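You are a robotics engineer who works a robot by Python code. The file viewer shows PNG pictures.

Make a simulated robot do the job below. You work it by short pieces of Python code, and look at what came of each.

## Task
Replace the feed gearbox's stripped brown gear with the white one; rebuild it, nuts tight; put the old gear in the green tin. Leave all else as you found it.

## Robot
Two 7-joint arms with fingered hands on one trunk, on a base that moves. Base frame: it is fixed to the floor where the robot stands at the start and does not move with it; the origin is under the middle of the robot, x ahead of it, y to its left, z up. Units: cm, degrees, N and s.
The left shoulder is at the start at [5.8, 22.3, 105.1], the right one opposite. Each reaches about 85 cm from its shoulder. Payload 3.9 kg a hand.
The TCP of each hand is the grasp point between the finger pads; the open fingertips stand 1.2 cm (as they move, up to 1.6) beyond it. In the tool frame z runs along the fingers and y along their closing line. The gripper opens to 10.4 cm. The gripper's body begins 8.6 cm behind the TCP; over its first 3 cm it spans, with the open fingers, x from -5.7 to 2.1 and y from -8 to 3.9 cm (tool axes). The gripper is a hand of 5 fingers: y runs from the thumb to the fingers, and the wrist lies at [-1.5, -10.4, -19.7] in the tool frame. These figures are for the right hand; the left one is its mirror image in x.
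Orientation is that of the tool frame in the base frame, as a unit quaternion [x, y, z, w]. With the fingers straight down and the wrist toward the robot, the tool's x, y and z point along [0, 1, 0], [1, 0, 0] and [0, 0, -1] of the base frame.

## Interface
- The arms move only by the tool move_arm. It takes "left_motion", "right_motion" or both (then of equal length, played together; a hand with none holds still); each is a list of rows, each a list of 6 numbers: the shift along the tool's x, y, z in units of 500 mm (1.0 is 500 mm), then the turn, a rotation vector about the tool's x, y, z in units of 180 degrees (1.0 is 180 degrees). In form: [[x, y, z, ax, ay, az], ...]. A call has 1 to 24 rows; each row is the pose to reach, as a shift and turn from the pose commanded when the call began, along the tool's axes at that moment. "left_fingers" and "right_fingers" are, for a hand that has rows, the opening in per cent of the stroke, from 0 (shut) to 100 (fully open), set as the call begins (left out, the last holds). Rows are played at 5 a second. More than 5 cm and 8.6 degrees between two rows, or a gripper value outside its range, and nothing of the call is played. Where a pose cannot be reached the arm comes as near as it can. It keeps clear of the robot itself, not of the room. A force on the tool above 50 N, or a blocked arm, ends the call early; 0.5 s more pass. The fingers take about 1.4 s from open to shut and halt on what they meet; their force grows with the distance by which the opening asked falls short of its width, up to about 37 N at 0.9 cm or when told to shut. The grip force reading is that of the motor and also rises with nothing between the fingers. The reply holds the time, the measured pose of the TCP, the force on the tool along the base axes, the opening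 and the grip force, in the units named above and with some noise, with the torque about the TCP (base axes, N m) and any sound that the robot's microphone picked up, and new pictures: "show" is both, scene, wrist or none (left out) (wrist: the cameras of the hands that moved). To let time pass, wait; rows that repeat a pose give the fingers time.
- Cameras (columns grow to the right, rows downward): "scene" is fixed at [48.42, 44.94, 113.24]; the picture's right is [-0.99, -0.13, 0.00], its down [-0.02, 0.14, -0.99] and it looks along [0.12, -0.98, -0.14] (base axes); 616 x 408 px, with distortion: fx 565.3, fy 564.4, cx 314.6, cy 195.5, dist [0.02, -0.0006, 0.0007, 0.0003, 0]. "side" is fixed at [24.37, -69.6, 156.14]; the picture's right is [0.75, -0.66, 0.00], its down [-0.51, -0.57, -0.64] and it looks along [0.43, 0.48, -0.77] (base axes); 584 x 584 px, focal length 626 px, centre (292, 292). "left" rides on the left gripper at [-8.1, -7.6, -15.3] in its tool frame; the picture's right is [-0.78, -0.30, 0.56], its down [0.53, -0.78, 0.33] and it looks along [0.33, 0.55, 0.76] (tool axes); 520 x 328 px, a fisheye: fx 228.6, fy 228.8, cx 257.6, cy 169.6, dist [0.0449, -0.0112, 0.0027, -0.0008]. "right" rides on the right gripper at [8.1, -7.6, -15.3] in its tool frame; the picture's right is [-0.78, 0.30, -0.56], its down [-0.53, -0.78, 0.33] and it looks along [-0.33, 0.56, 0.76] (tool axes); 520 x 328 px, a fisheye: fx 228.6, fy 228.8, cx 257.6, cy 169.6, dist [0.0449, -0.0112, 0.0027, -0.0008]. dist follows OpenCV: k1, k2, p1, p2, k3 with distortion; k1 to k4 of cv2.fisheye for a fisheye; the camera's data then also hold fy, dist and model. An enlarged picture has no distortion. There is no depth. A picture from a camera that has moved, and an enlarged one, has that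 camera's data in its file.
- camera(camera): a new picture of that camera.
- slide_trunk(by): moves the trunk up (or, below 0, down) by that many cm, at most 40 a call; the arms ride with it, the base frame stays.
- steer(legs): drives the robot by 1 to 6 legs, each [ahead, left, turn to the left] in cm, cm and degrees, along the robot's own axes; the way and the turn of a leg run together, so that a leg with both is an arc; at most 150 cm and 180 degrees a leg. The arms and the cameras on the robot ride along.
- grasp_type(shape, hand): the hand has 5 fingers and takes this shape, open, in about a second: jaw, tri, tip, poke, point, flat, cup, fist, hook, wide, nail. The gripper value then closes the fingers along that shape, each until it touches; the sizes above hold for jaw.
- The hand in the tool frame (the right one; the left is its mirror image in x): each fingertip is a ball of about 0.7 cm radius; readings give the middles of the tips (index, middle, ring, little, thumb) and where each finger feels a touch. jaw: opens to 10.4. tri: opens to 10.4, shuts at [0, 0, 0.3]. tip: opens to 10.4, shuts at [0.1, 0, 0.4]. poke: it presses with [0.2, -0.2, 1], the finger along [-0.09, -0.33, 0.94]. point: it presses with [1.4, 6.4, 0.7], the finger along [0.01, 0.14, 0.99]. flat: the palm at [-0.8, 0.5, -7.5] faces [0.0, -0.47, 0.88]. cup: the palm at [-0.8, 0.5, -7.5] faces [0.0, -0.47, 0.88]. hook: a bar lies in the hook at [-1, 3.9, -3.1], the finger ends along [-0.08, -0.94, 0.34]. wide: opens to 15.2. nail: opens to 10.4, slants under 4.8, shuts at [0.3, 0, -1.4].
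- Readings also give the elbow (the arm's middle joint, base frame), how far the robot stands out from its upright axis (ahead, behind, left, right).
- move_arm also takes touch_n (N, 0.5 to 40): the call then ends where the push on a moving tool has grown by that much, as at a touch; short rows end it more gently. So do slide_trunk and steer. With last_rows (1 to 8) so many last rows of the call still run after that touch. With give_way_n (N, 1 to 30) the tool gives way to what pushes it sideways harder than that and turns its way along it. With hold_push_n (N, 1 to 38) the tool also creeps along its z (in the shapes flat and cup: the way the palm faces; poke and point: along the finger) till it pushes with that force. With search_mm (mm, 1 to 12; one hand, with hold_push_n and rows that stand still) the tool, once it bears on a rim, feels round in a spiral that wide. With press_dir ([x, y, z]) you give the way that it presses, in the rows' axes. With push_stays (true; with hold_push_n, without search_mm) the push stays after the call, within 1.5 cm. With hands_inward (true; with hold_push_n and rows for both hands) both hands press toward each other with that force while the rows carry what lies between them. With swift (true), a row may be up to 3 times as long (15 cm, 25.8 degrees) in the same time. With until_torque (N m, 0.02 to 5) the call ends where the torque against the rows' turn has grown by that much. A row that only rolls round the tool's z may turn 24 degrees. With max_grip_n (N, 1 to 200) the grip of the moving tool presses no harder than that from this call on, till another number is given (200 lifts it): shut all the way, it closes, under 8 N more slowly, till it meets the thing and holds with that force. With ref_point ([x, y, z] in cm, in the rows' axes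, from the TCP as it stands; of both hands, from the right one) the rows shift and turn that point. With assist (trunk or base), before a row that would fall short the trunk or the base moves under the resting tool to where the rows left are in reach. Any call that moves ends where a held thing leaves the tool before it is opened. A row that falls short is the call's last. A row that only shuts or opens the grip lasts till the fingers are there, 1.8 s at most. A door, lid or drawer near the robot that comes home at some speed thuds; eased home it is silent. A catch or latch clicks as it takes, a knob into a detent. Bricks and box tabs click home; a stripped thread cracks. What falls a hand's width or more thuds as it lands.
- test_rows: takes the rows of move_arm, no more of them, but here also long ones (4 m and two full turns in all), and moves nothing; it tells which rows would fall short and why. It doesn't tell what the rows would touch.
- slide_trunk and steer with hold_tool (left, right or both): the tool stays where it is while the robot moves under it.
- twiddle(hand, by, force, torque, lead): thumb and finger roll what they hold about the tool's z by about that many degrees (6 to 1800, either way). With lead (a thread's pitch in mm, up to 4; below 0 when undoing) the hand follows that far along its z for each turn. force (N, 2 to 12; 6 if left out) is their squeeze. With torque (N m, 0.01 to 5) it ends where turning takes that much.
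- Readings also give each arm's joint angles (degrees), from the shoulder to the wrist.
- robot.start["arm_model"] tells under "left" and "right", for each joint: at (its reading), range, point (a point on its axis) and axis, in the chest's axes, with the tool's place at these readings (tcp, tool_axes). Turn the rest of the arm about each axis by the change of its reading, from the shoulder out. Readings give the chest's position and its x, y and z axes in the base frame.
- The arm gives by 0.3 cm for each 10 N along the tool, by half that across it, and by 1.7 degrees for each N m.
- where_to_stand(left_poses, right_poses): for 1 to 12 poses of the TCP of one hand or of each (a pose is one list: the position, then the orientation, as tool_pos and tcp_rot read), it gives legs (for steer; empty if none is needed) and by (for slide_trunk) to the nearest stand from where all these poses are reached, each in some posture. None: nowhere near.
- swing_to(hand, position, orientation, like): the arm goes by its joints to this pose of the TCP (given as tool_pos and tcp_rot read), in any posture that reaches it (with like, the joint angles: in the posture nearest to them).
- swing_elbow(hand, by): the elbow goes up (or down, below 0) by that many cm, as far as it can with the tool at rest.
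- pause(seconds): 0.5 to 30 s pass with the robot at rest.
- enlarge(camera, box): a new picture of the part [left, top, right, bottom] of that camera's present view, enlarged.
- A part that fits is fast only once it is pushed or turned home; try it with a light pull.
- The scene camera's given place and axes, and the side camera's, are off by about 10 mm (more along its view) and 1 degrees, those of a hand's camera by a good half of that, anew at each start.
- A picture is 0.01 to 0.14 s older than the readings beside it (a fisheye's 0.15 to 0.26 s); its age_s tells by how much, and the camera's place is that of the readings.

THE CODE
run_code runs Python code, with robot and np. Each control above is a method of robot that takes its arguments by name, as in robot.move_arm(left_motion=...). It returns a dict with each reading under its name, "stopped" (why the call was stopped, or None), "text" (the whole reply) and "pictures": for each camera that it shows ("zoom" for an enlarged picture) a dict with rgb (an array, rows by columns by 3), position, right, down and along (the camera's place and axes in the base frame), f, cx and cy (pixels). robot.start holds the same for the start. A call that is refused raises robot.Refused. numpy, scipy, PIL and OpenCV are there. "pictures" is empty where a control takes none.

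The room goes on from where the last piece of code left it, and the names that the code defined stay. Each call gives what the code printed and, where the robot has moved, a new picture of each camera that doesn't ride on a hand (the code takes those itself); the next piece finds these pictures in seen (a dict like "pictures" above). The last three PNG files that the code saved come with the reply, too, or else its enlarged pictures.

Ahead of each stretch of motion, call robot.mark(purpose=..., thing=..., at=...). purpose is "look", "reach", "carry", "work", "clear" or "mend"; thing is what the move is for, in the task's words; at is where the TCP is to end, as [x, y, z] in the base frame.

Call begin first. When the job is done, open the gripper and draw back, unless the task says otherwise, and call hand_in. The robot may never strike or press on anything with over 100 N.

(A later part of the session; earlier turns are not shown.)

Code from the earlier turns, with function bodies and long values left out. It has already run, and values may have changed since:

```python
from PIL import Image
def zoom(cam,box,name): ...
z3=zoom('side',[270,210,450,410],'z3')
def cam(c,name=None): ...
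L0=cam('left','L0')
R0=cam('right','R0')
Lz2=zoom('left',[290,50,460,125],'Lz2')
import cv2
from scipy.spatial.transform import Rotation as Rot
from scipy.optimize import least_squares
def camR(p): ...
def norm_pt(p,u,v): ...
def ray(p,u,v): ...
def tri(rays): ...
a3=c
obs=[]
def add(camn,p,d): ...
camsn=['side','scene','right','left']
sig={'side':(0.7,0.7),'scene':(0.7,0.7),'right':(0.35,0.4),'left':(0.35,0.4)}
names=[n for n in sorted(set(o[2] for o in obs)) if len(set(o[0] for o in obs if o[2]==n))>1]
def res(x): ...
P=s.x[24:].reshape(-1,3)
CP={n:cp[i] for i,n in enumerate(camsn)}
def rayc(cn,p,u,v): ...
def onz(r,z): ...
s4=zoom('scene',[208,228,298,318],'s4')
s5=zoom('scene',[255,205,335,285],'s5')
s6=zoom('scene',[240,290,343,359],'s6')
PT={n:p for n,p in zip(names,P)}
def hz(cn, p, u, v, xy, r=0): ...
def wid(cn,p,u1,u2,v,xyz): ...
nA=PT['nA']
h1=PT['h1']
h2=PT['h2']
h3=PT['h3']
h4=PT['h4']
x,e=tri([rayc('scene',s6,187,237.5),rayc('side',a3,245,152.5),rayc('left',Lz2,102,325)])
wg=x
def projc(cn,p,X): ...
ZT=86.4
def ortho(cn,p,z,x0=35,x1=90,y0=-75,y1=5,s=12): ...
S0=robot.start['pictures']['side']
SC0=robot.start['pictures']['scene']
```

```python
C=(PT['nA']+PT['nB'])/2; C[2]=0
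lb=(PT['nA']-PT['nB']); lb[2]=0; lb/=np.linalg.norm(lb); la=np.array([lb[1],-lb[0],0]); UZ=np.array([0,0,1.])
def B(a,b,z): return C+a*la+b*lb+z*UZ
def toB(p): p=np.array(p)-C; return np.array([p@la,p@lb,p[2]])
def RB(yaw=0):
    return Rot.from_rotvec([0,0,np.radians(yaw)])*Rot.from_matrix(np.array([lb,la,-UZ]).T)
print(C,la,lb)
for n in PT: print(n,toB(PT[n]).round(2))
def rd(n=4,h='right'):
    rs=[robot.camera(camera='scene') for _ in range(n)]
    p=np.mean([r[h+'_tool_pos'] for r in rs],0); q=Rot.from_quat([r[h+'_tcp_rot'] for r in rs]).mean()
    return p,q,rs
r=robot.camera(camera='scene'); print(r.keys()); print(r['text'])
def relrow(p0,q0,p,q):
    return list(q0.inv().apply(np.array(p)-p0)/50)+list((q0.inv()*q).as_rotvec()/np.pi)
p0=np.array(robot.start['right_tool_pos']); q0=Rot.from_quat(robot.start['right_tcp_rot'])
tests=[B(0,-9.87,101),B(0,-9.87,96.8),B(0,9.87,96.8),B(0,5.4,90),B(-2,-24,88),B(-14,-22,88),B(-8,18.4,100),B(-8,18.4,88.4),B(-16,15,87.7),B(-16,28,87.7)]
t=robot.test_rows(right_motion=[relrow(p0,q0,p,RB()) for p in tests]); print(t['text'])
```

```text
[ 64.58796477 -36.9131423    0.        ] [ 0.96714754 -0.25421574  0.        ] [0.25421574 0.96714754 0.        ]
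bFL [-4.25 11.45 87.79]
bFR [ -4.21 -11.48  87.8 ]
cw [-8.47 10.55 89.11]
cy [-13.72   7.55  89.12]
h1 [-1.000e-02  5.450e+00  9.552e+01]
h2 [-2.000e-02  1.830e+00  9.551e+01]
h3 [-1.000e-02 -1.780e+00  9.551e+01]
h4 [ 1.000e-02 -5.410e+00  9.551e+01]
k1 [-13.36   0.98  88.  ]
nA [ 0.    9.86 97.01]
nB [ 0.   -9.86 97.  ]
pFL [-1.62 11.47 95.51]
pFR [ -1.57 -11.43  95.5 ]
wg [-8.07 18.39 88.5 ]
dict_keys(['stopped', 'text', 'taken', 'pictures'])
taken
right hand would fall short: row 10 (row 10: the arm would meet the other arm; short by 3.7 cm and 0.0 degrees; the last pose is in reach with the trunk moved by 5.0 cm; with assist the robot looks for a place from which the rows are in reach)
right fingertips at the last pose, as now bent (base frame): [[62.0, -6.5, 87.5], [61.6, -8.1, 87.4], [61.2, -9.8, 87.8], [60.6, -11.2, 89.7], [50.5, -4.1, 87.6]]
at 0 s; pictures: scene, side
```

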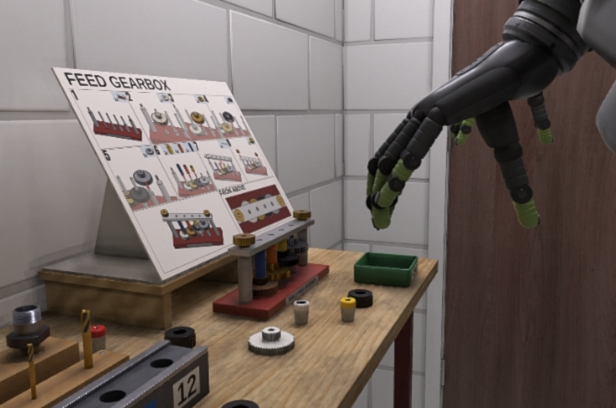

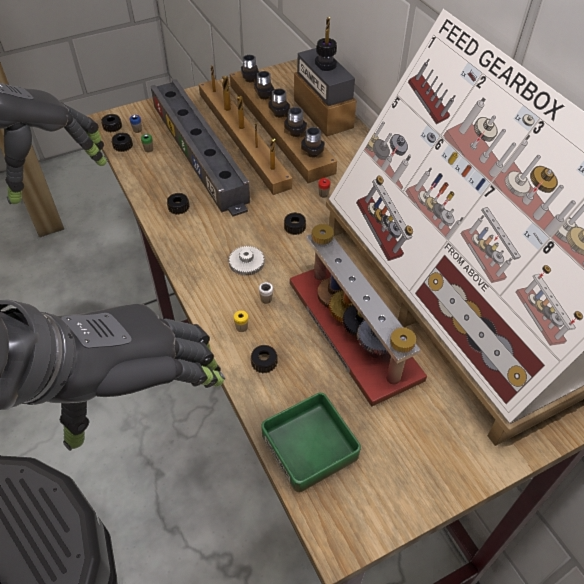

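```python
ST={}
LOG=[]
def upd(r):
    for h in ('left','right'):
        if h+'_tool_pos' in r:
            ST[h]=(np.array(r[h+'_tool_pos'],float),Rot.from_quat(r[h+'_tcp_rot']))
    ST['r']=r; LOG.append({k:v for k,v in r.items() if k!='pictures'})
    return r
upd(robot.start)
def show(r,extra=False):
    p,q=ST['right']
    print('t',r.get('t'),'stop:',r.get('stopped'),'| B',toB(p).round(2),'rot',np.degrees((q*RB().inv()).as_rotvec()).round(1),'F',np.round(np.array([la,lb,UZ])@np.array(r['right_force']),1),'T',r['right_ft_torque'],'w',r['right_gripper_width'],'g',r['right_grasp_force'])
    known=('text','stopped','t','pictures','trunk travel left (down, up)','robot x, y, heading','stands out','chest position','chest axes','right_tool_pos','right_tcp_rot','right_force','right_ft_torque','right_gripper_width','right_grasp_force','right_shape','right_elbow')
    o={k:v for k,v in r.items() if k not in known and not k.startswith('left') and (extra or k not in('right_fingertips','right_joint angles'))}
    if o: print('   ',o)
def pathpts(p0,q0,wps,step=3.5,rad=2.5,n=None,astep=6.5):
    # wps: list of (pos,rot); polyline with rounded corners, eased speed
    Ps=[np.array(p0,float)]+[np.array(w[0],float) for w in wps]; Qs=[q0]+[w[1] for w in wps]
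    pts=[Ps[0]]
    for i in range(1,len(Ps)-1):
        d0=Ps[i]-Ps[i-1]; d1=Ps[i+1]-Ps[i]; l0=np.linalg.norm(d0); l1=np.linalg.norm(d1)
        r=min(rad,l0*.5,l1*.5); A=Ps[i]-d0/l0*r; Cc=Ps[i]+d1/l1*r
        for t in np.linspace(0,1,9): pts.append((1-t)**2*A+2*t*(1-t)*Ps[i]+t*t*Cc)
    pts.append(Ps[-1]); pts=np.array(pts)
    s=np.r_[0,np.cumsum(np.linalg.norm(np.diff(pts,axis=0),axis=1))]; L=s[-1]
    rv=(q0.inv()*Qs[-1]).as_rotvec(); ang=np.degrees(np.linalg.norm(rv))
    if n is None: n=int(min(24,max(2,np.ceil(max(L/step,ang/astep)*1.3))))
    t=np.arange(1,n+1)/n; e=0.45*t+0.55*(t*t*(3-2*t))
    return [(np.array([np.interp(k*L,s,pts[:,j]) for j in range(3)]),q0*Rot.from_rotvec(rv*k)) for k in e]
def rows_to(wps,h='right',**kw):
    p0,q0=ST[h]
    return [relrow(p0,q0,p,q) for p,q in pathpts(p0,q0,wps,**kw)]
robot.mark(purpose='reach',thing='near nut of the gearbox',at=list(B(0,-9.86,100)))
r=upd(robot.grasp_type(shape='tip',hand='right')); print(r['text'])
rr=rows_to([(B(0,-9.86,100),RB())],n=12)
ll=rows_to([(np.array([31,20,104.4]),ST['left'][1])],h='left',n=12)
r=upd(robot.move_arm(right_motion=rr,left_motion=ll,right_fingers=45,show='wrist')); print(r['text'])
R1=r['pictures']['right']
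Image.fromarray(R1['rgb']).resize((1040,656),Image.LANCZOS).save('R1.png')
```

```text
t: 0.9
left_tool_pos: [43.47, -3.37, 104.39]
left_tcp_rot: [0.707, 0.707, 0.0, -0.002]
left_force: [0.1, 0.3, 0.4]
left_ft_torque: [0.02, 0.0, 0.02]
left_gripper_width: 10.38
left_grasp_force: 0.0
left_shape: jaw
left_fingertips: [[-0.56, 5.85, 0.32], [1.1, 5.89, 0.39], [2.77, 5.98, 0.02], [4.27, 5.74, -1.92], [0.0, -5.93, 0.2]]
left_joint angles: [115.1, 11.1, -69.3, 106.3, -106.8, 110.7, -91.7]
left_elbow: [36.91, 27.07, 114.34]
right_tool_pos: [32.77, -40.07, 109.07]
right_tcp_rot: [0.707, 0.707, 0.001, -0.001]
right_force: [0.0, 0.1, 0.7]
right_ft_torque: [-0.01, -0.03, 0.0]
right_gripper_width: 10.31
right_grasp_force: 0.0
right_shape: tip
right_fingertips: [[0.0, 5.78, 0.32], [-0.86, -0.18, -4.31], [-2.43, -0.8, -5.07], [-3.68, -0.86, -5.48], [-0.02, -5.87, 0.28]]
right_joint angles: [53.0, 125.1, -12.0, 120.9, 119.4, -69.8, 19.7]
right_elbow: [-5.54, -49.18, 119.89]
trunk travel left (down, up): [-17.5, 21.6]
robot x, y, heading: [-0.07, -0.1, 0.2]
stands out: [51.1, 42.4, 32.9, 57.2]
chest position: [1.78, -0.25, 105.7]
chest axes: [[0.986, 0.0003, -0.167], [0.0, 1.0, 0.0019], [0.167, -0.0018, 0.986]]
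t: 4.5
left_tool_pos: [31.02, 20.26, 104.3]
left_tcp_rot: [0.707, 0.707, 0.0, -0.002]
left_force: [0.5, -0.1, -0.8]
left_ft_torque: [0.03, -0.01, -0.03]
left_gripper_width: 10.36
left_grasp_force: 0.0
left_shape: jaw
left_fingertips: [[-0.56, 5.85, 0.32], [1.1, 5.89, 0.39], [2.77, 5.98, 0.02], [4.27, 5.74, -1.92], [0.0, -5.93, 0.2]]
left_joint angles: [131.6, 62.8, -68.1, 142.8, -77.2, 102.4, -99.1]
left_elbow: [19.19, 51.12, 114.52]
right_tool_pos: [62.05, -46.3, 100.08]
right_tcp_rot: [0.792, 0.611, 0.001, 0.0]
right_force: [-0.7, 0.1, 0.3]
right_ft_torque: [0.04, -0.03, -0.01]
right_gripper_width: 4.55
right_grasp_force: 0.0
right_shape: tip
right_fingertips: [[0.02, 3.01, 0.43], [-0.94, -0.34, -4.66], [-2.54, -0.74, -5.53], [-3.54, -0.81, -6.17], [0.01, -3.11, 0.3]]
right_joint angles: [-26.6, 135.4, 21.5, 73.1, 116.5, -46.0, 24.3]
right_elbow: [21.31, -44.91, 123.44]
left joints allow a turn about the tool's z of: [60.0, -210.0]
right joints allow a turn about the tool's z of: [80.0, -70.0]
trunk travel left (down, up): [-17.5, 21.6]
robot x, y, heading: [-0.07, -0.1, 0.2]
stands out: [67.4, 42.4, 57.3, 52.8]
chest position: [1.97, 0.0, 105.74]
chest axes: [[0.9861, 0.0001, -0.1659], [0.0, 1.0, 0.0004], [0.1659, -0.0004, 0.9861]]
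at 4 s; pictures: scene, side, R1.png
```

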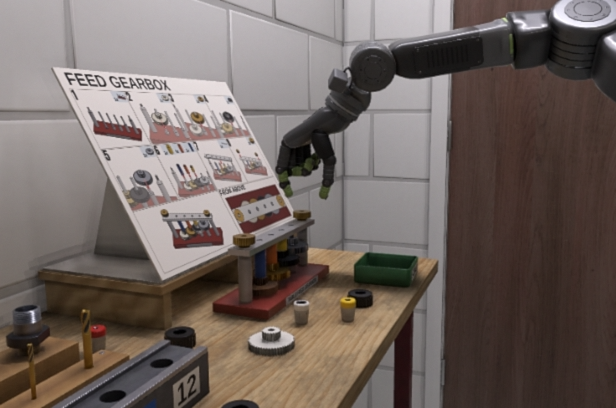

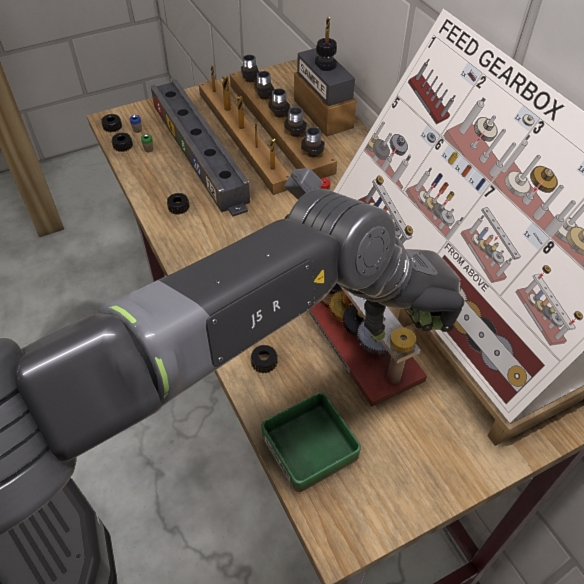

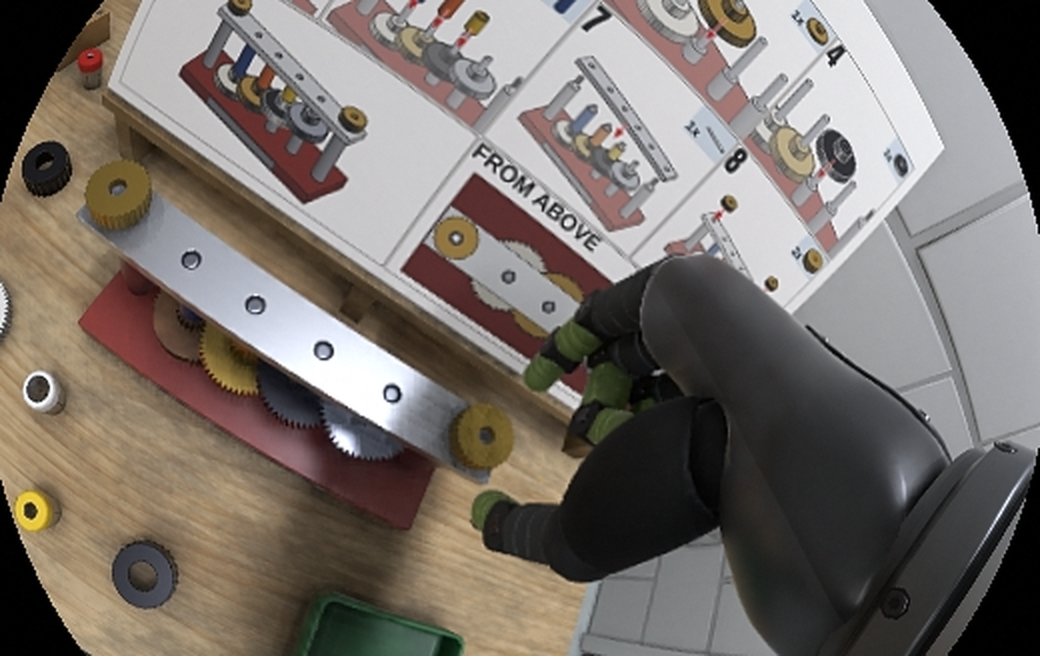

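```python
Rz1=zoom('right',[210,150,310,280],'Rz1')
Rz2=zoom('right',[30,70,220,260],'Rz2')
s7=zoom('scene',[262,160,365,229],'s7')
```

```text
Rz1 (520, 520, 3) {'position': array([ 56.66, -36.44, 115.28]), 'right': array([ 0.0871, -0.8252,  0.5581]), 'down': array([-0.8874, -0.3188, -0.333 ]), 'along': array([ 0.4527, -0.4663, -0.7601]), 'f': 847.2, 'cx': 249.9, 'cy': 73.5, 'age_s': 0.183}
Rz2 (520, 520, 3) {'position': array([ 56.66, -36.44, 115.28]), 'right': array([ 0.0871, -0.8252,  0.5581]), 'down': array([-0.8874, -0.3188, -0.333 ]), 'along': array([ 0.4527, -0.4663, -0.7601]), 'f': 366.3, 'cx': 580.5, 'cy': 273.6, 'age_s': 0.183}
s7 (411, 616, 3) {'position': array([ 48.42,  44.94, 113.24]), 'right': array([-0.992 , -0.1263,  0.    ]), 'down': array([-0.0181,  0.1424, -0.9896]), 'along': array([ 0.125 , -0.9817, -0.1435]), 'f': 3362.4, 'cx': 314.4, 'cy': 211.2, 'age_s': 0.047}
at 4 s; pictures: Rz1.png, Rz2.png, s7.png
```

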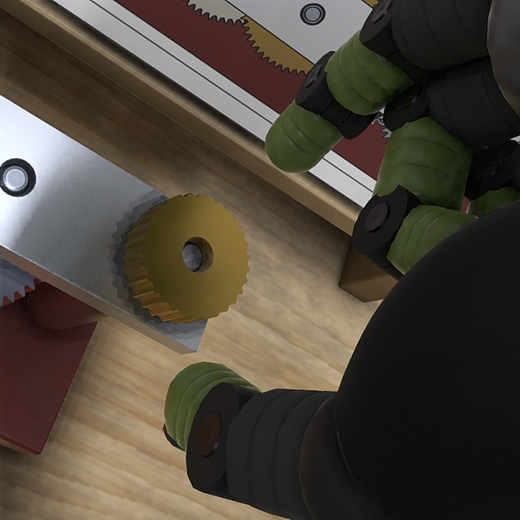

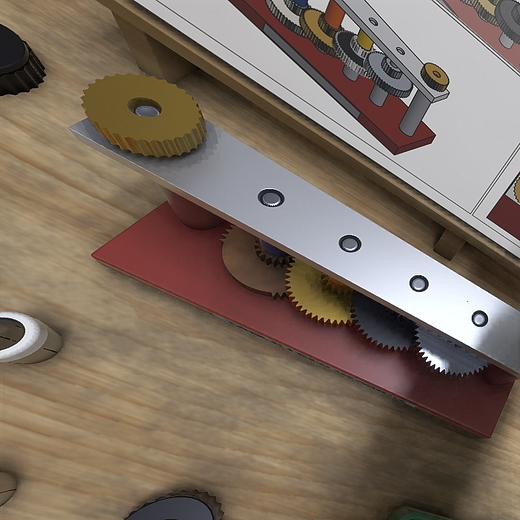

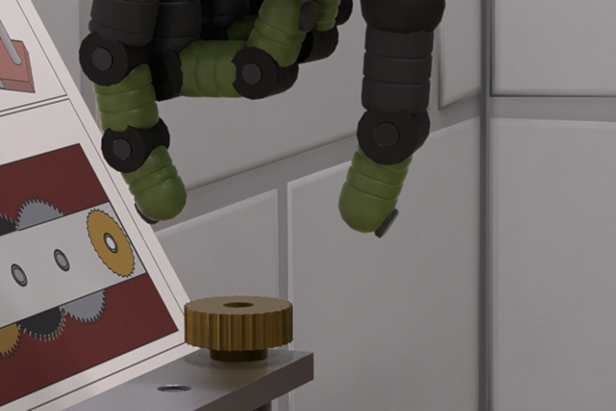

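```python
add('right',Rz1,dict(nB=(198,255),h4=(17,177.5)))
add('right',Rz2,dict(nA=(146,107.5),h1=(271.5,198),h2=(350.5,243.5),h3=(419.5,283.5),h4=(479.5,319),bFL=(93,255),bFR=(489,435),pFL=(68,127)))
add('scene',s7,dict(nB=(238.5,305),h4=(175,388),pFR=(313,352)))
add('scene',s6,dict(wg=(187,237.5),cw=(366,72),bFL=(168,121)))
add('scene',s5,dict(nA=(46,157),nB=(343,32),h1=(126.5,179),h2=(184,151.5),h3=(237,126.5),h4=(287,103.5),pFR=(407,72)))
p,q=ST['right']; ft=np.array(ST['r']['right_fingertips'])
KN=[('scene',s7,p+q.apply(ft[0]),160,196),('scene',s7,p+q.apply(ft[4]),366,206),('right',Rz1,p+q.apply(ft[0]),296,143),('right',Rz1,p+q.apply(ft[4]),197,399)]
# camera corrections are kept in each camera's own frame
def rayk(c6,p,u,v):
    R=camR(p); return np.array(p['position'])+R@c6[:3], R@Rot.from_rotvec(np.radians(c6[3:])).apply(norm_pt(p,u,v))
def solveBA():
    global CP,PT
    names=[n for n in sorted(set(o[2] for o in obs)) if len(set(tuple(o[1]['position']) for o in obs if o[2]==n))>1]
    X0=np.array([tri([ray(o[1],o[3],o[4]) for o in obs if o[2]==n])[0] for n in names])
    pre=[(camsn.index(cn),np.array(p['position']),camR(p),norm_pt(p,u,v),names.index(k)) for cn,p,k,u,v in obs if k in names]
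    prk=[(camsn.index(cn),np.array(p['position']),camR(p),norm_pt(p,u,v),X) for cn,p,X,u,v in KN]
    def res(x):
        cp=x[:24].reshape(4,6); P=x[24:].reshape(-1,3); r=[]
        Rs=[Rot.from_rotvec(np.radians(c[3:])).as_matrix() for c in cp]
        for i,o,R,d,j in pre: r+=list(np.cross(P[j]-o-R@cp[i,:3],R@Rs[i]@d)/0.04)
        for i,o,R,d,X in prk: r+=list(np.cross(X-o-R@cp[i,:3],R@Rs[i]@d)/0.06)
        for i,cn in enumerate(camsn): r+=list(cp[i,:3]/sig[cn][0])+list(cp[i,3:]/sig[cn][1])
        zs=[P[names.index(k),2] for k in ['h1','h2','h3','h4','pFL','pFR']]
        r+=list((np.array(zs)-np.mean(zs))/0.02)
        for a,b in [('nA','nB'),('bFL','bFR'),('cw','cy')]: r.append((P[names.index(a),2]-P[names.index(b),2])/0.03)
        return np.array(r)
    s=least_squares(res,np.r_[np.zeros(24),X0.ravel()],loss='soft_l1',f_scale=2)
    cp=s.x[:24].reshape(4,6); P=s.x[24:].reshape(-1,3)
    CP={n:cp[i] for i,n in enumerate(camsn)}; PT={n:p for n,p in zip(names,P)}
    print(cp.round(2),s.cost)
    e=np.linalg.norm(s.fun[:3*(len(pre)+len(prk))].reshape(-1,3),axis=1)
    print('known',(e[len(pre):]*.06).round(2),'worst',[(o[0],o[2],round(x*.04,2)) for o,x in zip([o for o in obs if o[2] in names],e) if x>2.5])
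def rayc(cn,p,u,v): return rayk(CP[cn],p,u,v)
def projc(cn,p,X):
    X=np.atleast_2d(np.array(X,float)); c6=CP[cn]; R=camR(p)
    o=np.array(p['position'])+R@c6[:3]; R=R@Rot.from_rotvec(np.radians(c6[3:])).as_matrix()
    Y=(X-o)@R
    if 'dist' in p:
        K=np.array([[p['f'],0,p['cx']],[0,p['fy'],p['cy']],[0,0,1]])
        if p['model']=='fisheye': return cv2.fisheye.projectPoints(Y[None],np.zeros(3),np.zeros(3),K,np.array(p['dist']))[0][0]
        return cv2.projectPoints(Y,np.zeros(3),np.zeros(3),K,np.array(p['dist']))[0][:,0]
    return np.c_[Y[:,0]/Y[:,2]*p['f']+p['cx'],Y[:,1]/Y[:,2]*p['f']+p['cy']]
solveBA()
for n in PT: print(n,toB(PT[n]).round(2))
print(toB(p))
```

```text
[[ 0.24 -0.12 -0.6  -0.05 -0.11 -0.75]
 [ 0.14  0.15  1.23 -0.18 -0.39  0.39]
 [-0.17 -0.25  0.93  0.39 -0.31 -1.19]
 [ 0.57 -0.26 -0.07 -0.24  0.24 -0.9 ]] 51.22696940751654
known [0.07 0.05 0.07 0.18] worst [('left', 'cw', np.float64(0.13))]
bFL [-3.84 11.42 87.57]
bFR [ -3.5  -11.45  87.57]
cw [-8.07 10.46 88.88]
cy [-13.27   7.41  88.88]
h1 [ 0.39  5.51 95.31]
h2 [ 0.44  1.91 95.3 ]
h3 [ 0.49 -1.71 95.3 ]
h4 [ 0.54 -5.32 95.31]
k1 [-12.84   0.86  87.77]
nA [ 0.34  9.92 96.8 ]
nB [ 0.6  -9.77 96.79]
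pFL [-1.29 11.51 95.3 ]
pFR [ -0.95 -11.35  95.29]
wg [-7.71 18.35 88.13]
[-6.82993596e-02 -9.72366689e+00  1.00080000e+02]
at 4 s; pictures: none, as the robot has not moved
```

```python
C=(PT['nA']+PT['nB'])/2; C[2]=0
lb=(PT['nA']-PT['nB']); lb[2]=0; lb/=np.linalg.norm(lb); la=np.array([lb[1],-lb[0],0])
for n in PT: print(n,toB(PT[n]).round(2))
def go(wps,fingers=None,show_=None,quiet=False,**kw):
    pk={k:kw.pop(k) for k in ('step','rad','n') if k in kw}
    wps=[w if isinstance(w,tuple) else (w,RB()) for w in wps]
    rr=rows_to(wps,**pk)
    if fingers is not None: kw['right_fingers']=fingers
    if show_: kw['show']=show_
    r=upd(robot.move_arm(right_motion=rr,**kw))
    if not quiet: show(r)
    return r
def mark(purpose,thing,at): robot.mark(purpose=purpose,thing=thing,at=[round(float(x),2) for x in at])
mark('reach','near nut of the gearbox',B(0.05,-9.85,96.7))
r=go([B(0.05,-9.85,96.7)],n=4,touch_n=6)
Rz3=zoom('right',[215,165,305,275],'Rz3')
s8=zoom('scene',[262,180,365,249],'s8')
sd=zoom('side',[360,295,460,395],'sd')
```

```text
bFL [-4.16 11.4  87.57]
bFR [ -4.13 -11.47  87.57]
cw [-8.4  10.5  88.88]
cy [-13.65   7.51  88.88]
h1 [-1.000e-02  5.440e+00  9.531e+01]
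h2 [-1.00e-02  1.83e+00  9.53e+01]
h3 [-0.   -1.78 95.3 ]
h4 [-1.000e-02 -5.400e+00  9.531e+01]
k1 [-13.3    0.97  87.77]
nA [ 0.    9.85 96.8 ]
nB [ 0.   -9.85 96.79]
pFL [-1.61 11.46 95.3 ]
pFR [ -1.57 -11.4   95.29]
wg [-7.94 18.38 88.13]
t 6.2 stop: None | B [ 8.00e-02 -9.84e+00  9.67e+01] rot [ 0.   0.2 -0.4] F [-0.2 -0.1  0.4] T [0.01, -0.01, 0.01] w 4.55 g 0.2
    {"right joints allow a turn about the tool's z of": [80.0, -60.0]}
Rz3 (520, 520, 3) {'position': array([ 57.35, -36.77, 111.88]), 'right': array([ 0.0972, -0.8241,  0.558 ]), 'down': array([-0.8852, -0.3278, -0.3299]), 'along': array([ 0.4548, -0.4619, -0.7614]), 'f': 1003.7, 'cx': 248.0, 'cy': 20.1, 'age_s': 0.165}
s8 (411, 616, 3) {'position': array([ 48.42,  44.94, 113.24]), 'right': array([-0.992 , -0.1263,  0.    ]), 'down': array([-0.0181,  0.1424, -0.9896]), 'along': array([ 0.125 , -0.9817, -0.1435]), 'f': 3358.3, 'cx': 314.3, 'cy': 92.3, 'age_s': 0.029}
sd (584, 584, 3) {'position': array([ 24.37, -69.6 , 156.14]), 'right': array([ 0.7471, -0.6647,  0.    ]), 'down': array([-0.5109, -0.5742, -0.6398]), 'along': array([ 0.4253,  0.478 , -0.7686]), 'f': 3653.4, 'cx': -397.1, 'cy': -17.5, 'age_s': 0.043}
at 6 s; pictures: scene, side, Rz3.png, s8.png, sd.png
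```

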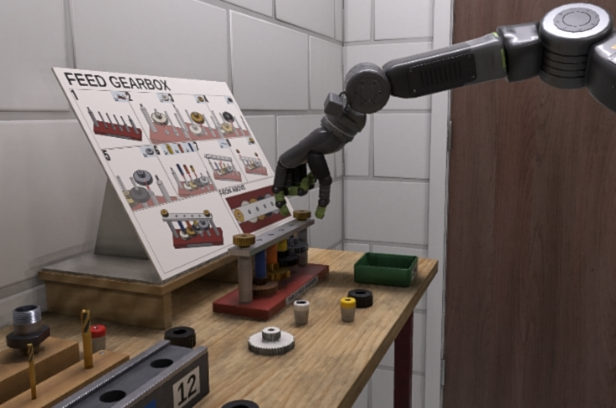

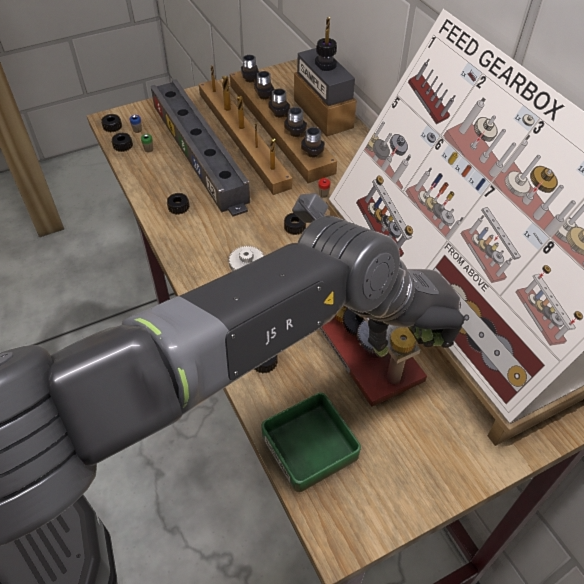

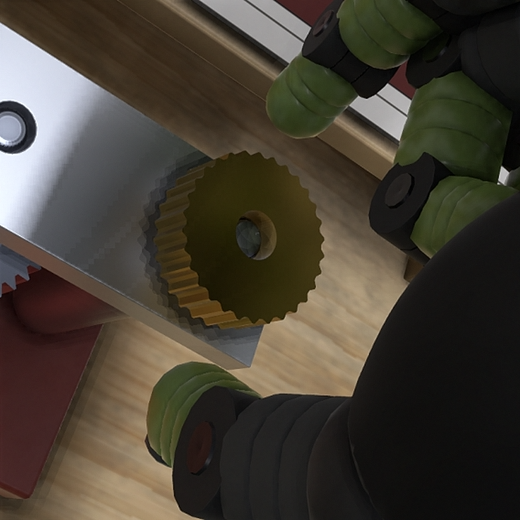

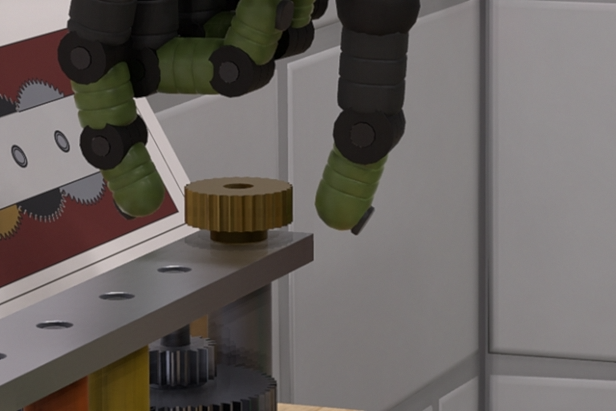

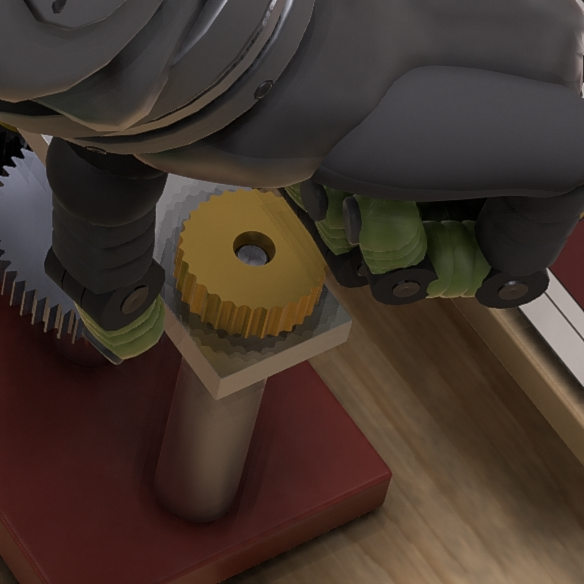

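```python
mark('work','near nut of the gearbox',B(0.05,-9.85,96.95))
r=upd(robot.twiddle(hand='right',by=-720,force=10,lead=-1.25)); print(r['text'])
Rz4=zoom('right',[215,165,305,275],'Rz4')
s9=zoom('scene',[262,180,365,249],'s9')
```

```text
t: 73.2
left_tool_pos: [31.06, 20.17, 104.22]
left_tcp_rot: [0.707, 0.707, 0.0, -0.002]
left_force: [0.6, 0.5, -0.4]
left_mean force: [0.01, 0.04, -0.27]
left_ft_torque: [0.0, -0.02, 0.01]
left_gripper_width: 10.36
left_grasp_force: 0.0
left_shape: jaw
left_fingertips: [[-0.56, 5.85, 0.32], [1.1, 5.89, 0.39], [2.77, 5.98, 0.02], [4.27, 5.74, -1.92], [0.0, -5.93, 0.2]]
left_joint angles: [131.6, 62.8, -68.1, 142.9, -77.2, 102.4, -98.9]
left_elbow: [19.19, 51.12, 114.52]
right_tool_pos: [62.71, -46.42, 96.88]
right_tcp_rot: [0.529, 0.848, -0.002, 0.003]
right_force: [0.7, 0.2, 0.8]
right_mean force: [-0.01, 0.21, 0.21]
right_ft_torque: [-0.02, 0.02, 0.0]
right_gripper_width: 3.78
right_grasp_force: 0.0
right_shape: tip
right_fingertips: [[0.02, 2.64, 0.35], [-0.94, -0.34, -4.66], [-2.49, -0.66, -5.62], [-3.68, -0.79, -6.14], [-0.02, -2.53, 0.3]]
right_joint angles: [-48.7, 126.2, 52.7, 54.8, 131.2, -60.5, -36.0]
right_elbow: [23.95, -47.9, 115.16]
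trunk travel left (down, up): [-17.6, 21.5]
robot x, y, heading: [-0.07, -0.1, 0.2]
stands out: [67.8, 42.3, 57.3, 57.5]
chest position: [1.99, -0.03, 105.74]
chest axes: [[0.9861, 0.0001, -0.1662], [0.0, 1.0, 0.0007], [0.1662, -0.0007, 0.9861]]
fingers rolled: -400.0
strokes: 7
Rz4 (520, 520, 3) {'position': array([ 52.34, -42.34, 112.09]), 'right': array([ 0.6069, -0.5624,  0.5616]), 'down': array([-0.4608, -0.8247, -0.328 ]), 'along': array([ 0.6476, -0.0598, -0.7596]), 'f': 1003.7, 'cx': 248.0, 'cy': 20.1, 'age_s': 0.19}
s9 (411, 616, 3) {'position': array([ 48.42,  44.94, 113.24]), 'right': array([-0.992 , -0.1263,  0.    ]), 'down': array([-0.0181,  0.1424, -0.9896]), 'along': array([ 0.125 , -0.9817, -0.1435]), 'f': 3358.3, 'cx': 314.3, 'cy': 92.3, 'age_s': 0.021}
at 73 s; pictures: scene, side, Rz4.png, s9.png
```

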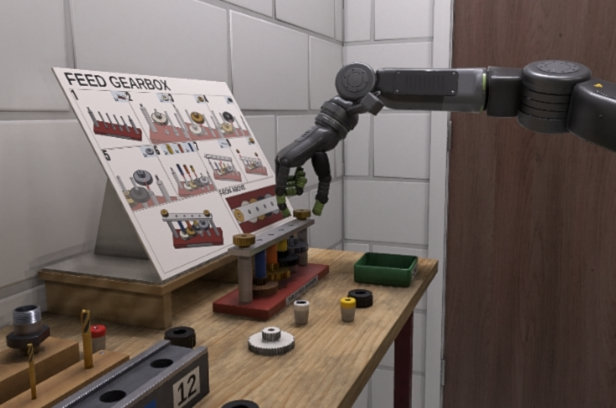

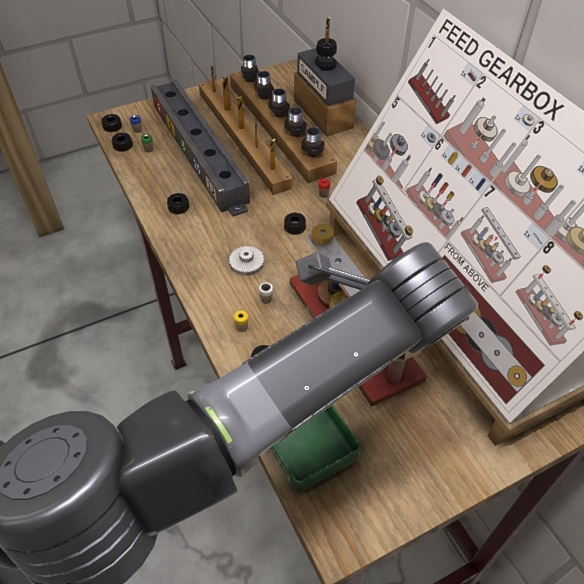

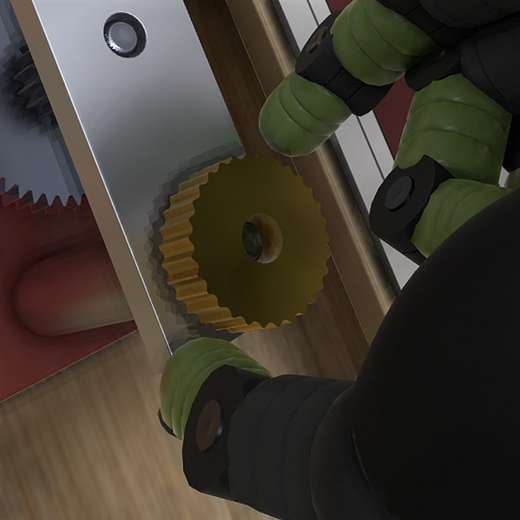

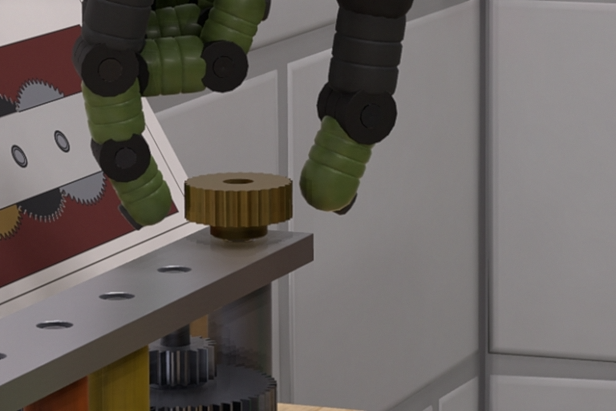

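```python
import time
print(repr(r['stopped']))
show(r)
p0,q0=ST['right']
for ys in ([40,20,0,-20,-40,-60,-70,-80],[40,50,60,70,80,90]):
    t=robot.test_rows(right_motion=[relrow(p0,q0,p0,RB(y)) for y in ys]); print(t['text'])
z=zoom('right',[244,200,274,230],'z')
```

```text
None
t 73.2 stop: None | B [-0.   -9.75 96.88] rot [-0.4 -0.  40. ] F [0.6 0.4 0.8] T [-0.02, 0.02, 0.0] w 3.78 g 0.0
    {'right_mean force': [-0.01, 0.21, 0.21], 'fingers rolled': -400.0, 'strokes': 7}
every row is in reach
right fingertips at the last pose, as now bent (base frame): [[62.6, -49.0, 96.5], [61.9, -46.0, 101.6], [60.3, -45.6, 102.5], [59.1, -45.4, 103.0], [63.0, -43.8, 96.6]]
right hand would fall short: row 5, 6 (row 5: the arm is stretched; short by 0.2 cm and 10.0 degrees; no clear posture reaches the last pose from here; it does with the base 10.0 cm ahead and 0.0 to the left; it does with the tool turned by [-7.0, -29.0, 0.0] degrees about the base axes; with assist the robot looks for a place from which the rows are in reach)
right fingertips at the last pose, as now bent (base frame): [[63.4, -43.9, 96.5], [63.6, -47.0, 101.6], [65.0, -47.7, 102.5], [66.2, -48.1, 103.1], [62.2, -49.0, 96.6]]
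z (520, 520, 3) {'position': array([ 52.34, -42.34, 112.09]), 'right': array([ 0.6069, -0.5624,  0.5616]), 'down': array([-0.4608, -0.8247, -0.328 ]), 'along': array([ 0.6476, -0.0598, -0.7596]), 'f': 1939.9, 'cx': 247.6, 'cy': -131.2, 'age_s': 0.19}
at 73 s; pictures: scene, side, z.png
```

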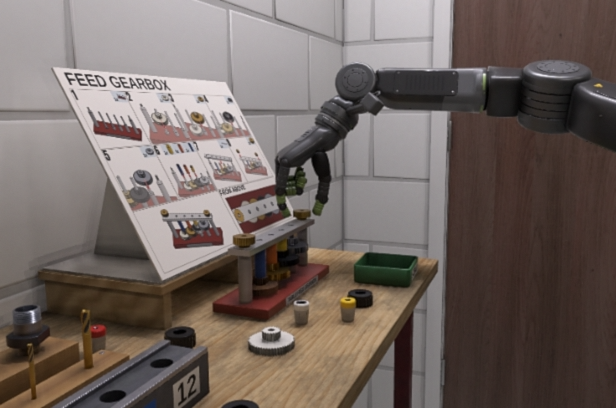

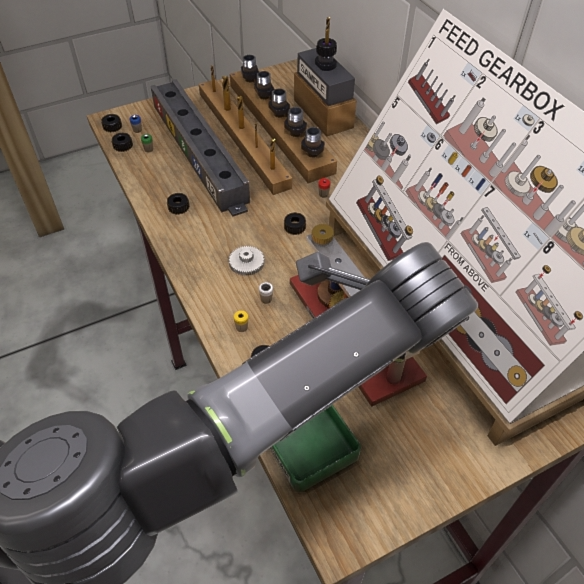

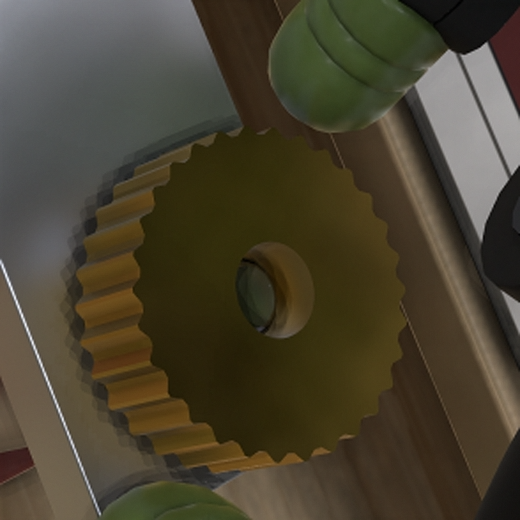

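```python
PITCH=0.125
def yaw_now():
    return np.degrees((ST['right'][1]*RB().inv()).as_rotvec()[2])
def turn_rows(dyaw,dz=0,dxy=(0,0),maxs=23.5):
    n=int(np.ceil(abs(dyaw)/maxs*1.2)); n=max(n,1)
    w=np.ones(n)
    if n>2: w[0]=w[-1]=0.55
    w=w/w.sum()
    while abs(dyaw)*w.max()>maxs:
        n+=1; w=np.ones(n); w[0]=w[-1]=.55; w/=w.sum()
    e=np.cumsum(w)
    return [[dxy[0]*k/50,dxy[1]*k/50,-dz*k/50,0,0,-dyaw*k/180] for k in e]
Z6=[0,0,0,0,0,0]
def swing_open(yaw,pos,opening=38,still=True):
    p0,q0=ST['right']; d=q0.inv().apply(pos-p0)
    rows=([Z6] if still else [])+turn_rows(yaw-yaw_now(),dz=-d[2],dxy=d[:2])
    return upd(robot.move_arm(right_motion=rows,right_fingers=opening))
def undo_stroke(dyaw=115,pull=0.12,grip=10):
    rows=[Z6]+turn_rows(dyaw,dz=PITCH*dyaw/360)
    l=list(rows[-1]); l[2]-=pull/50
    rows+= [l,l,l]
    return upd(robot.move_arm(right_motion=rows,right_fingers=0,max_grip_n=grip))
ang=400
mark('work','near nut of the gearbox',B(0.03,-9.82,97.7))
r=swing_open(-60,B(0.03,-9.82,96.68+PITCH*ang/360),still=False); show(r)
r=undo_stroke(); ang+=115; show(r,True)
z=zoom('right',[235,190,290,245],'z'); s9=zoom('scene',[262,180,365,249],'s9')
```

```text
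t 75.5 stop: None | B [ 4.000e-02 -9.670e+00  9.672e+01] rot [ -0.3  -0.7 -59.6] F [-0.3  0.   0.8] T [-0.03, 0.03, -0.03] w 3.91 g 0.1
    {"right joints allow a turn about the tool's z of": [20.0, -120.0]}
t 78.6 stop: None | B [ 0.15 -9.78 96.83] rot [-0.8 -0.3 55.2] F [-2.1  3.5 -2.4] T [0.03, 0.04, -0.02] w 2.46 g 10.2
    {'right_mean force': [-1.4, 3.4, -1.92], 'right_fingertips': [[0.14, 1.7, 0.4], [-0.78, -0.2, -5.91], [-2.49, -0.54, -6.62], [-3.71, -0.57, -7.08], [0.27, -2.07, 0.26]], 'right_touch': [[0.12, 1.29, 0.45], None, None, None, [0.21, -1.5, 0.35]], 'right_joint angles': [-59.0, 129.1, 68.7, 41.5, 131.6, -73.9, -55.2], "right joints allow a turn about the tool's z of": [140.0, -10.0]}
z (520, 520, 3) {'position': array([ 51.68, -45.19, 111.95]), 'right': array([ 0.7286, -0.3825,  0.5681]), 'down': array([-0.226 , -0.9173, -0.3278]), 'along': array([ 0.6465,  0.1105, -0.7548]), 'f': 1939.9, 'cx': 216.3, 'cy': -158.8, 'age_s': 0.188}
s9 (411, 616, 3) {'position': array([ 48.42,  44.94, 113.24]), 'right': array([-0.992 , -0.1263,  0.    ]), 'down': array([-0.0181,  0.1424, -0.9896]), 'along': array([ 0.125 , -0.9817, -0.1435]), 'f': 3358.3, 'cx': 314.3, 'cy': 92.3, 'age_s': 0.052}
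at 79 s; pictures: scene, side, z.png, s9.png
```

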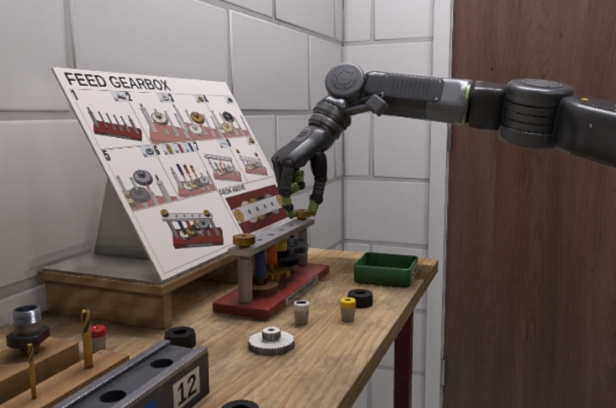

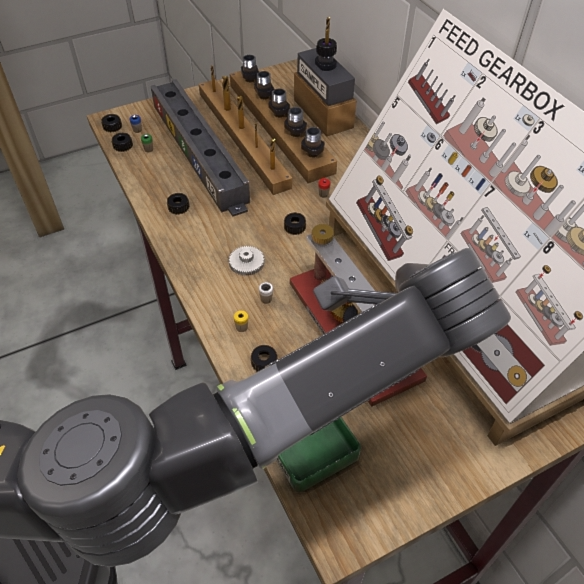

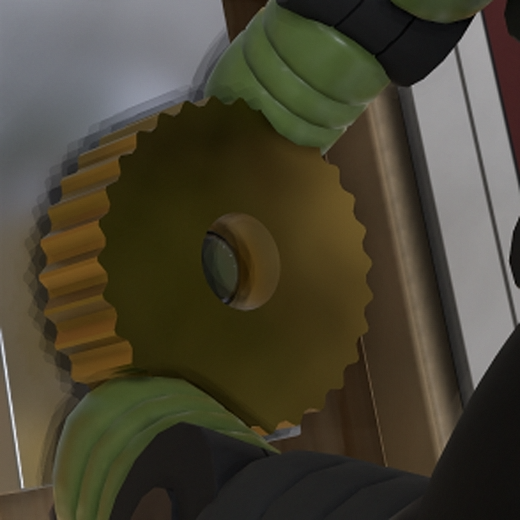

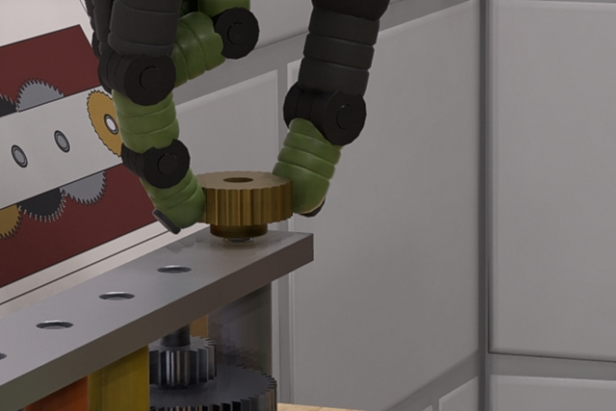

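```python
def FB(r,key='right_mean force'): return np.array([la,lb,UZ])@np.array(r.get(key,r['right_force']))
print('nut by hand camera',toB(onz(rayc('right',z,241,261),96.8+PITCH*ang/360)).round(2))
def swing(yaw,pos,fingers,still=True,extra=None,**kw):
    p0,q0=ST['right']; d=q0.inv().apply(pos-p0)
    rows=([Z6] if still else [])+turn_rows(yaw-yaw_now(),dz=-d[2],dxy=d[:2])
    if extra:
        l=list(rows[-1]); l[2]-=extra/50; rows+=[l,l,l]
    if fingers is not None: kw['right_fingers']=fingers
    return upd(robot.move_arm(right_motion=rows,**kw))
off={'lo':np.array([0,-.12,.05]),'hi':np.array([-.08,.08,0])}
def undo_loop(ab,z0,nmax,y0=-60,y1=55):
    global ang
    for i in range(nmax):
        zt=z0+PITCH*ang/360
        tgt=np.array([*ab,zt])
        r=swing(y0,B(*(tgt+off['lo'])),38)
        e=toB(ST['right'][0])-tgt; off['lo']=np.clip(off['lo']-0.6*e,-.35,.35)
        if r['stopped']: show(r); return r
        tgt2=np.array([*ab,toB(ST['right'][0])[2]+PITCH*(y1-y0)/360])
        r=swing(y1,B(*(tgt2+off['hi'])),0,extra=0.2,max_grip_n=10); ang+=y1-y0
        e2=toB(ST['right'][0])-tgt2; e2[2]=0; off['hi']=np.clip(off['hi']-0.6*e2,-.35,.35)
        F=FB(r); ft=np.array(r['right_fingertips'])
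        print(ang,'e',e.round(2),'end',toB(ST['right'][0]).round(2),'F',F.round(1),'w',r['right_gripper_width'],'mid',((ft[0]+ft[4])/2).round(2),r['stopped'])
        if r['stopped'] or F[2]>-1.5: return r
    return r
r=undo_loop((-0.08,-9.8),96.7,8)
z=zoom('right',[235,190,290,245],'z'); s9=zoom('scene',[262,180,365,249],'s9')
```

```text
nut by hand camera [ 8.000e-02 -9.600e+00  9.698e+01]
630 e [ 0.01 -0.1   0.14] end [ 0.1  -9.69 97.1 ] F [ 4.5  1.8 -2.1] w 2.15 mid [-0.14 -0.03  0.34] None
745 e [-0.33 -0.28 -0.03] end [ 0.19 -9.8  97.08] F [ 8.3 -2.5 -3.4] w 2.29 mid [-0.07  0.06  0.34] None
860 e [-0.35  0.32  0.21] end [-0.17 -9.99 97.25] F [ 3.  -2.5 -3. ] w 2.74 mid [-0.07  0.26  0.22] None
975 e [0.13 0.16 0.05] end [-0.4  -9.77 97.09] F [-0.5  2.4 -3.6] w 2.48 mid [0.02 0.12 0.34] None
1090 e [ 0.27 -0.19  0.  ] end [-0.17 -9.5  97.17] F [ 1.6  3.8 -3.2] w 2.03 mid [-0.02 -0.16  0.36] None
1205 e [ 0.27 -0.36 -0.12] end [ 4.000e-02 -9.770e+00  9.714e+01] F [ 2.9  2.7 -3.8] w 2.09 mid [-0.02 -0.05  0.4 ] None
1320 e [-0.29  0.13 -0.02] end [-1.000e-02 -1.001e+01  9.718e+01] F [ 3.7 -3.6 -2.1] w 2.43 mid [-0.05  0.2   0.38] None
1435 e [-0.15  0.3   0.11] end [-0.14 -9.91 97.25] F [ 1.9 -0.4 -3.1] w 2.44 mid [0.02 0.22 0.28] None
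z (520, 520, 3) {'position': array([ 51.41, -45.42, 112.51]), 'right': array([ 0.7302, -0.3879,  0.5625]), 'down': array([-0.233 , -0.9153, -0.3286]), 'along': array([ 0.6423,  0.1089, -0.7587]), 'f': 1939.9, 'cx': 216.3, 'cy': -158.8, 'age_s': 0.169}
s9 (411, 616, 3) {'position': array([ 48.42,  44.94, 113.24]), 'right': array([-0.992 , -0.1263,  0.    ]), 'down': array([-0.0181,  0.1424, -0.9896]), 'along': array([ 0.125 , -0.9817, -0.1435]), 'f': 3358.3, 'cx': 314.3, 'cy': 92.3, 'age_s': 0.033}
at 132 s; pictures: scene, side, z.png, s9.png
```

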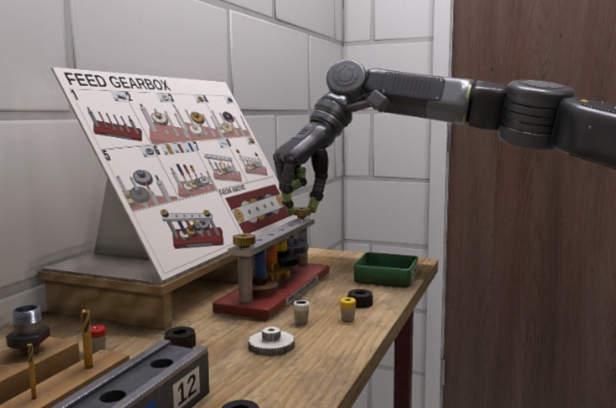

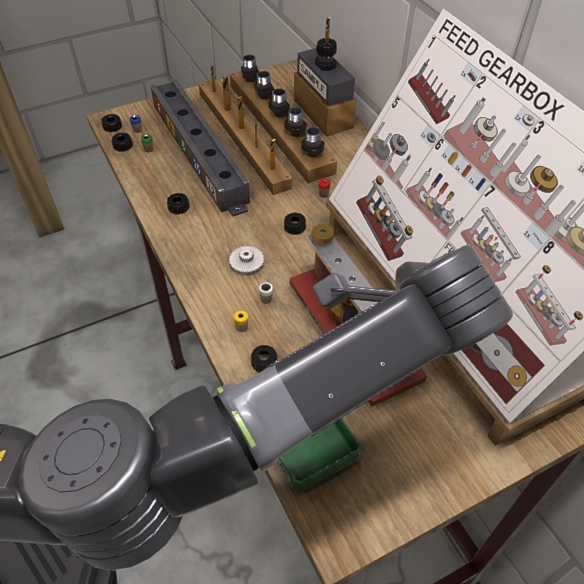

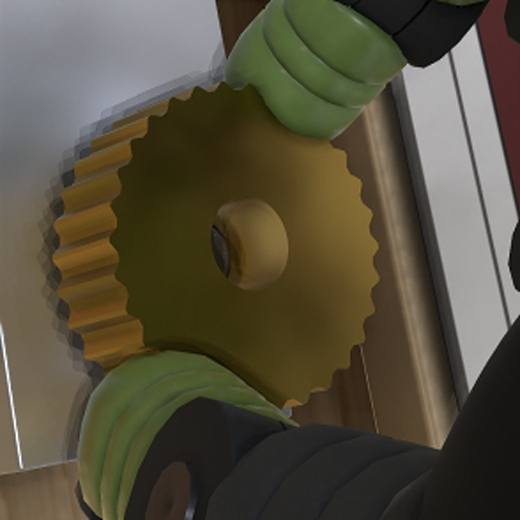

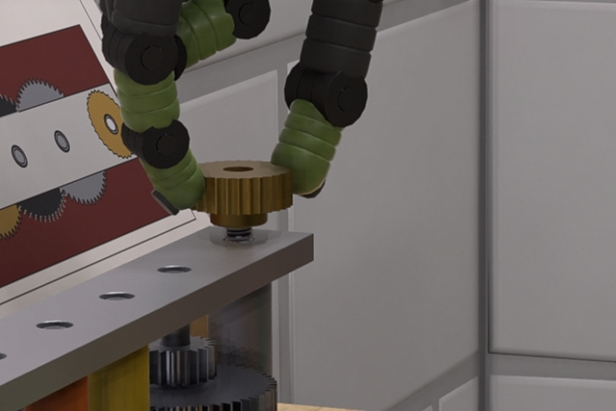

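```python
def zoom_at(cn,X,half=4,name='z',c=None):
    # enlarge round a 3D point; half = half width in cm
    p=robot.camera(camera=cn)['pictures'][cn]
    uv=projc(cn,p,X)[0]; h=half*p['f']/np.linalg.norm(np.array(X)-p['position'])
    H,W=p['rgb'].shape[:2]
    hw=h*(W/H if cn=='scene' else 1)
    box=[int(max(0,uv[0]-hw)),int(max(0,uv[1]-h)),int(min(W,uv[0]+hw)),int(min(H,uv[1]+h))]
    z=robot.enlarge(camera=cn,box=box)['pictures']['zoom']
    if name: Image.fromarray(z['rgb']).save(name+'.png')
    return z
Ya=zoom_at('right',B(0,-1,95.3),8,'Ya')
for k in ['h1','h2','h3','h4','nA']: print(k,projc('right',Ya,PT[k]).round(1))
```

```text
h1 [[252.  124.9]]
h2 [[266.4 212. ]]
h3 [[282.5 306.9]]
h4 [[299.7 410.9]]
nA [[254.1  -3.7]]
at 132 s; pictures: Ya.png
```

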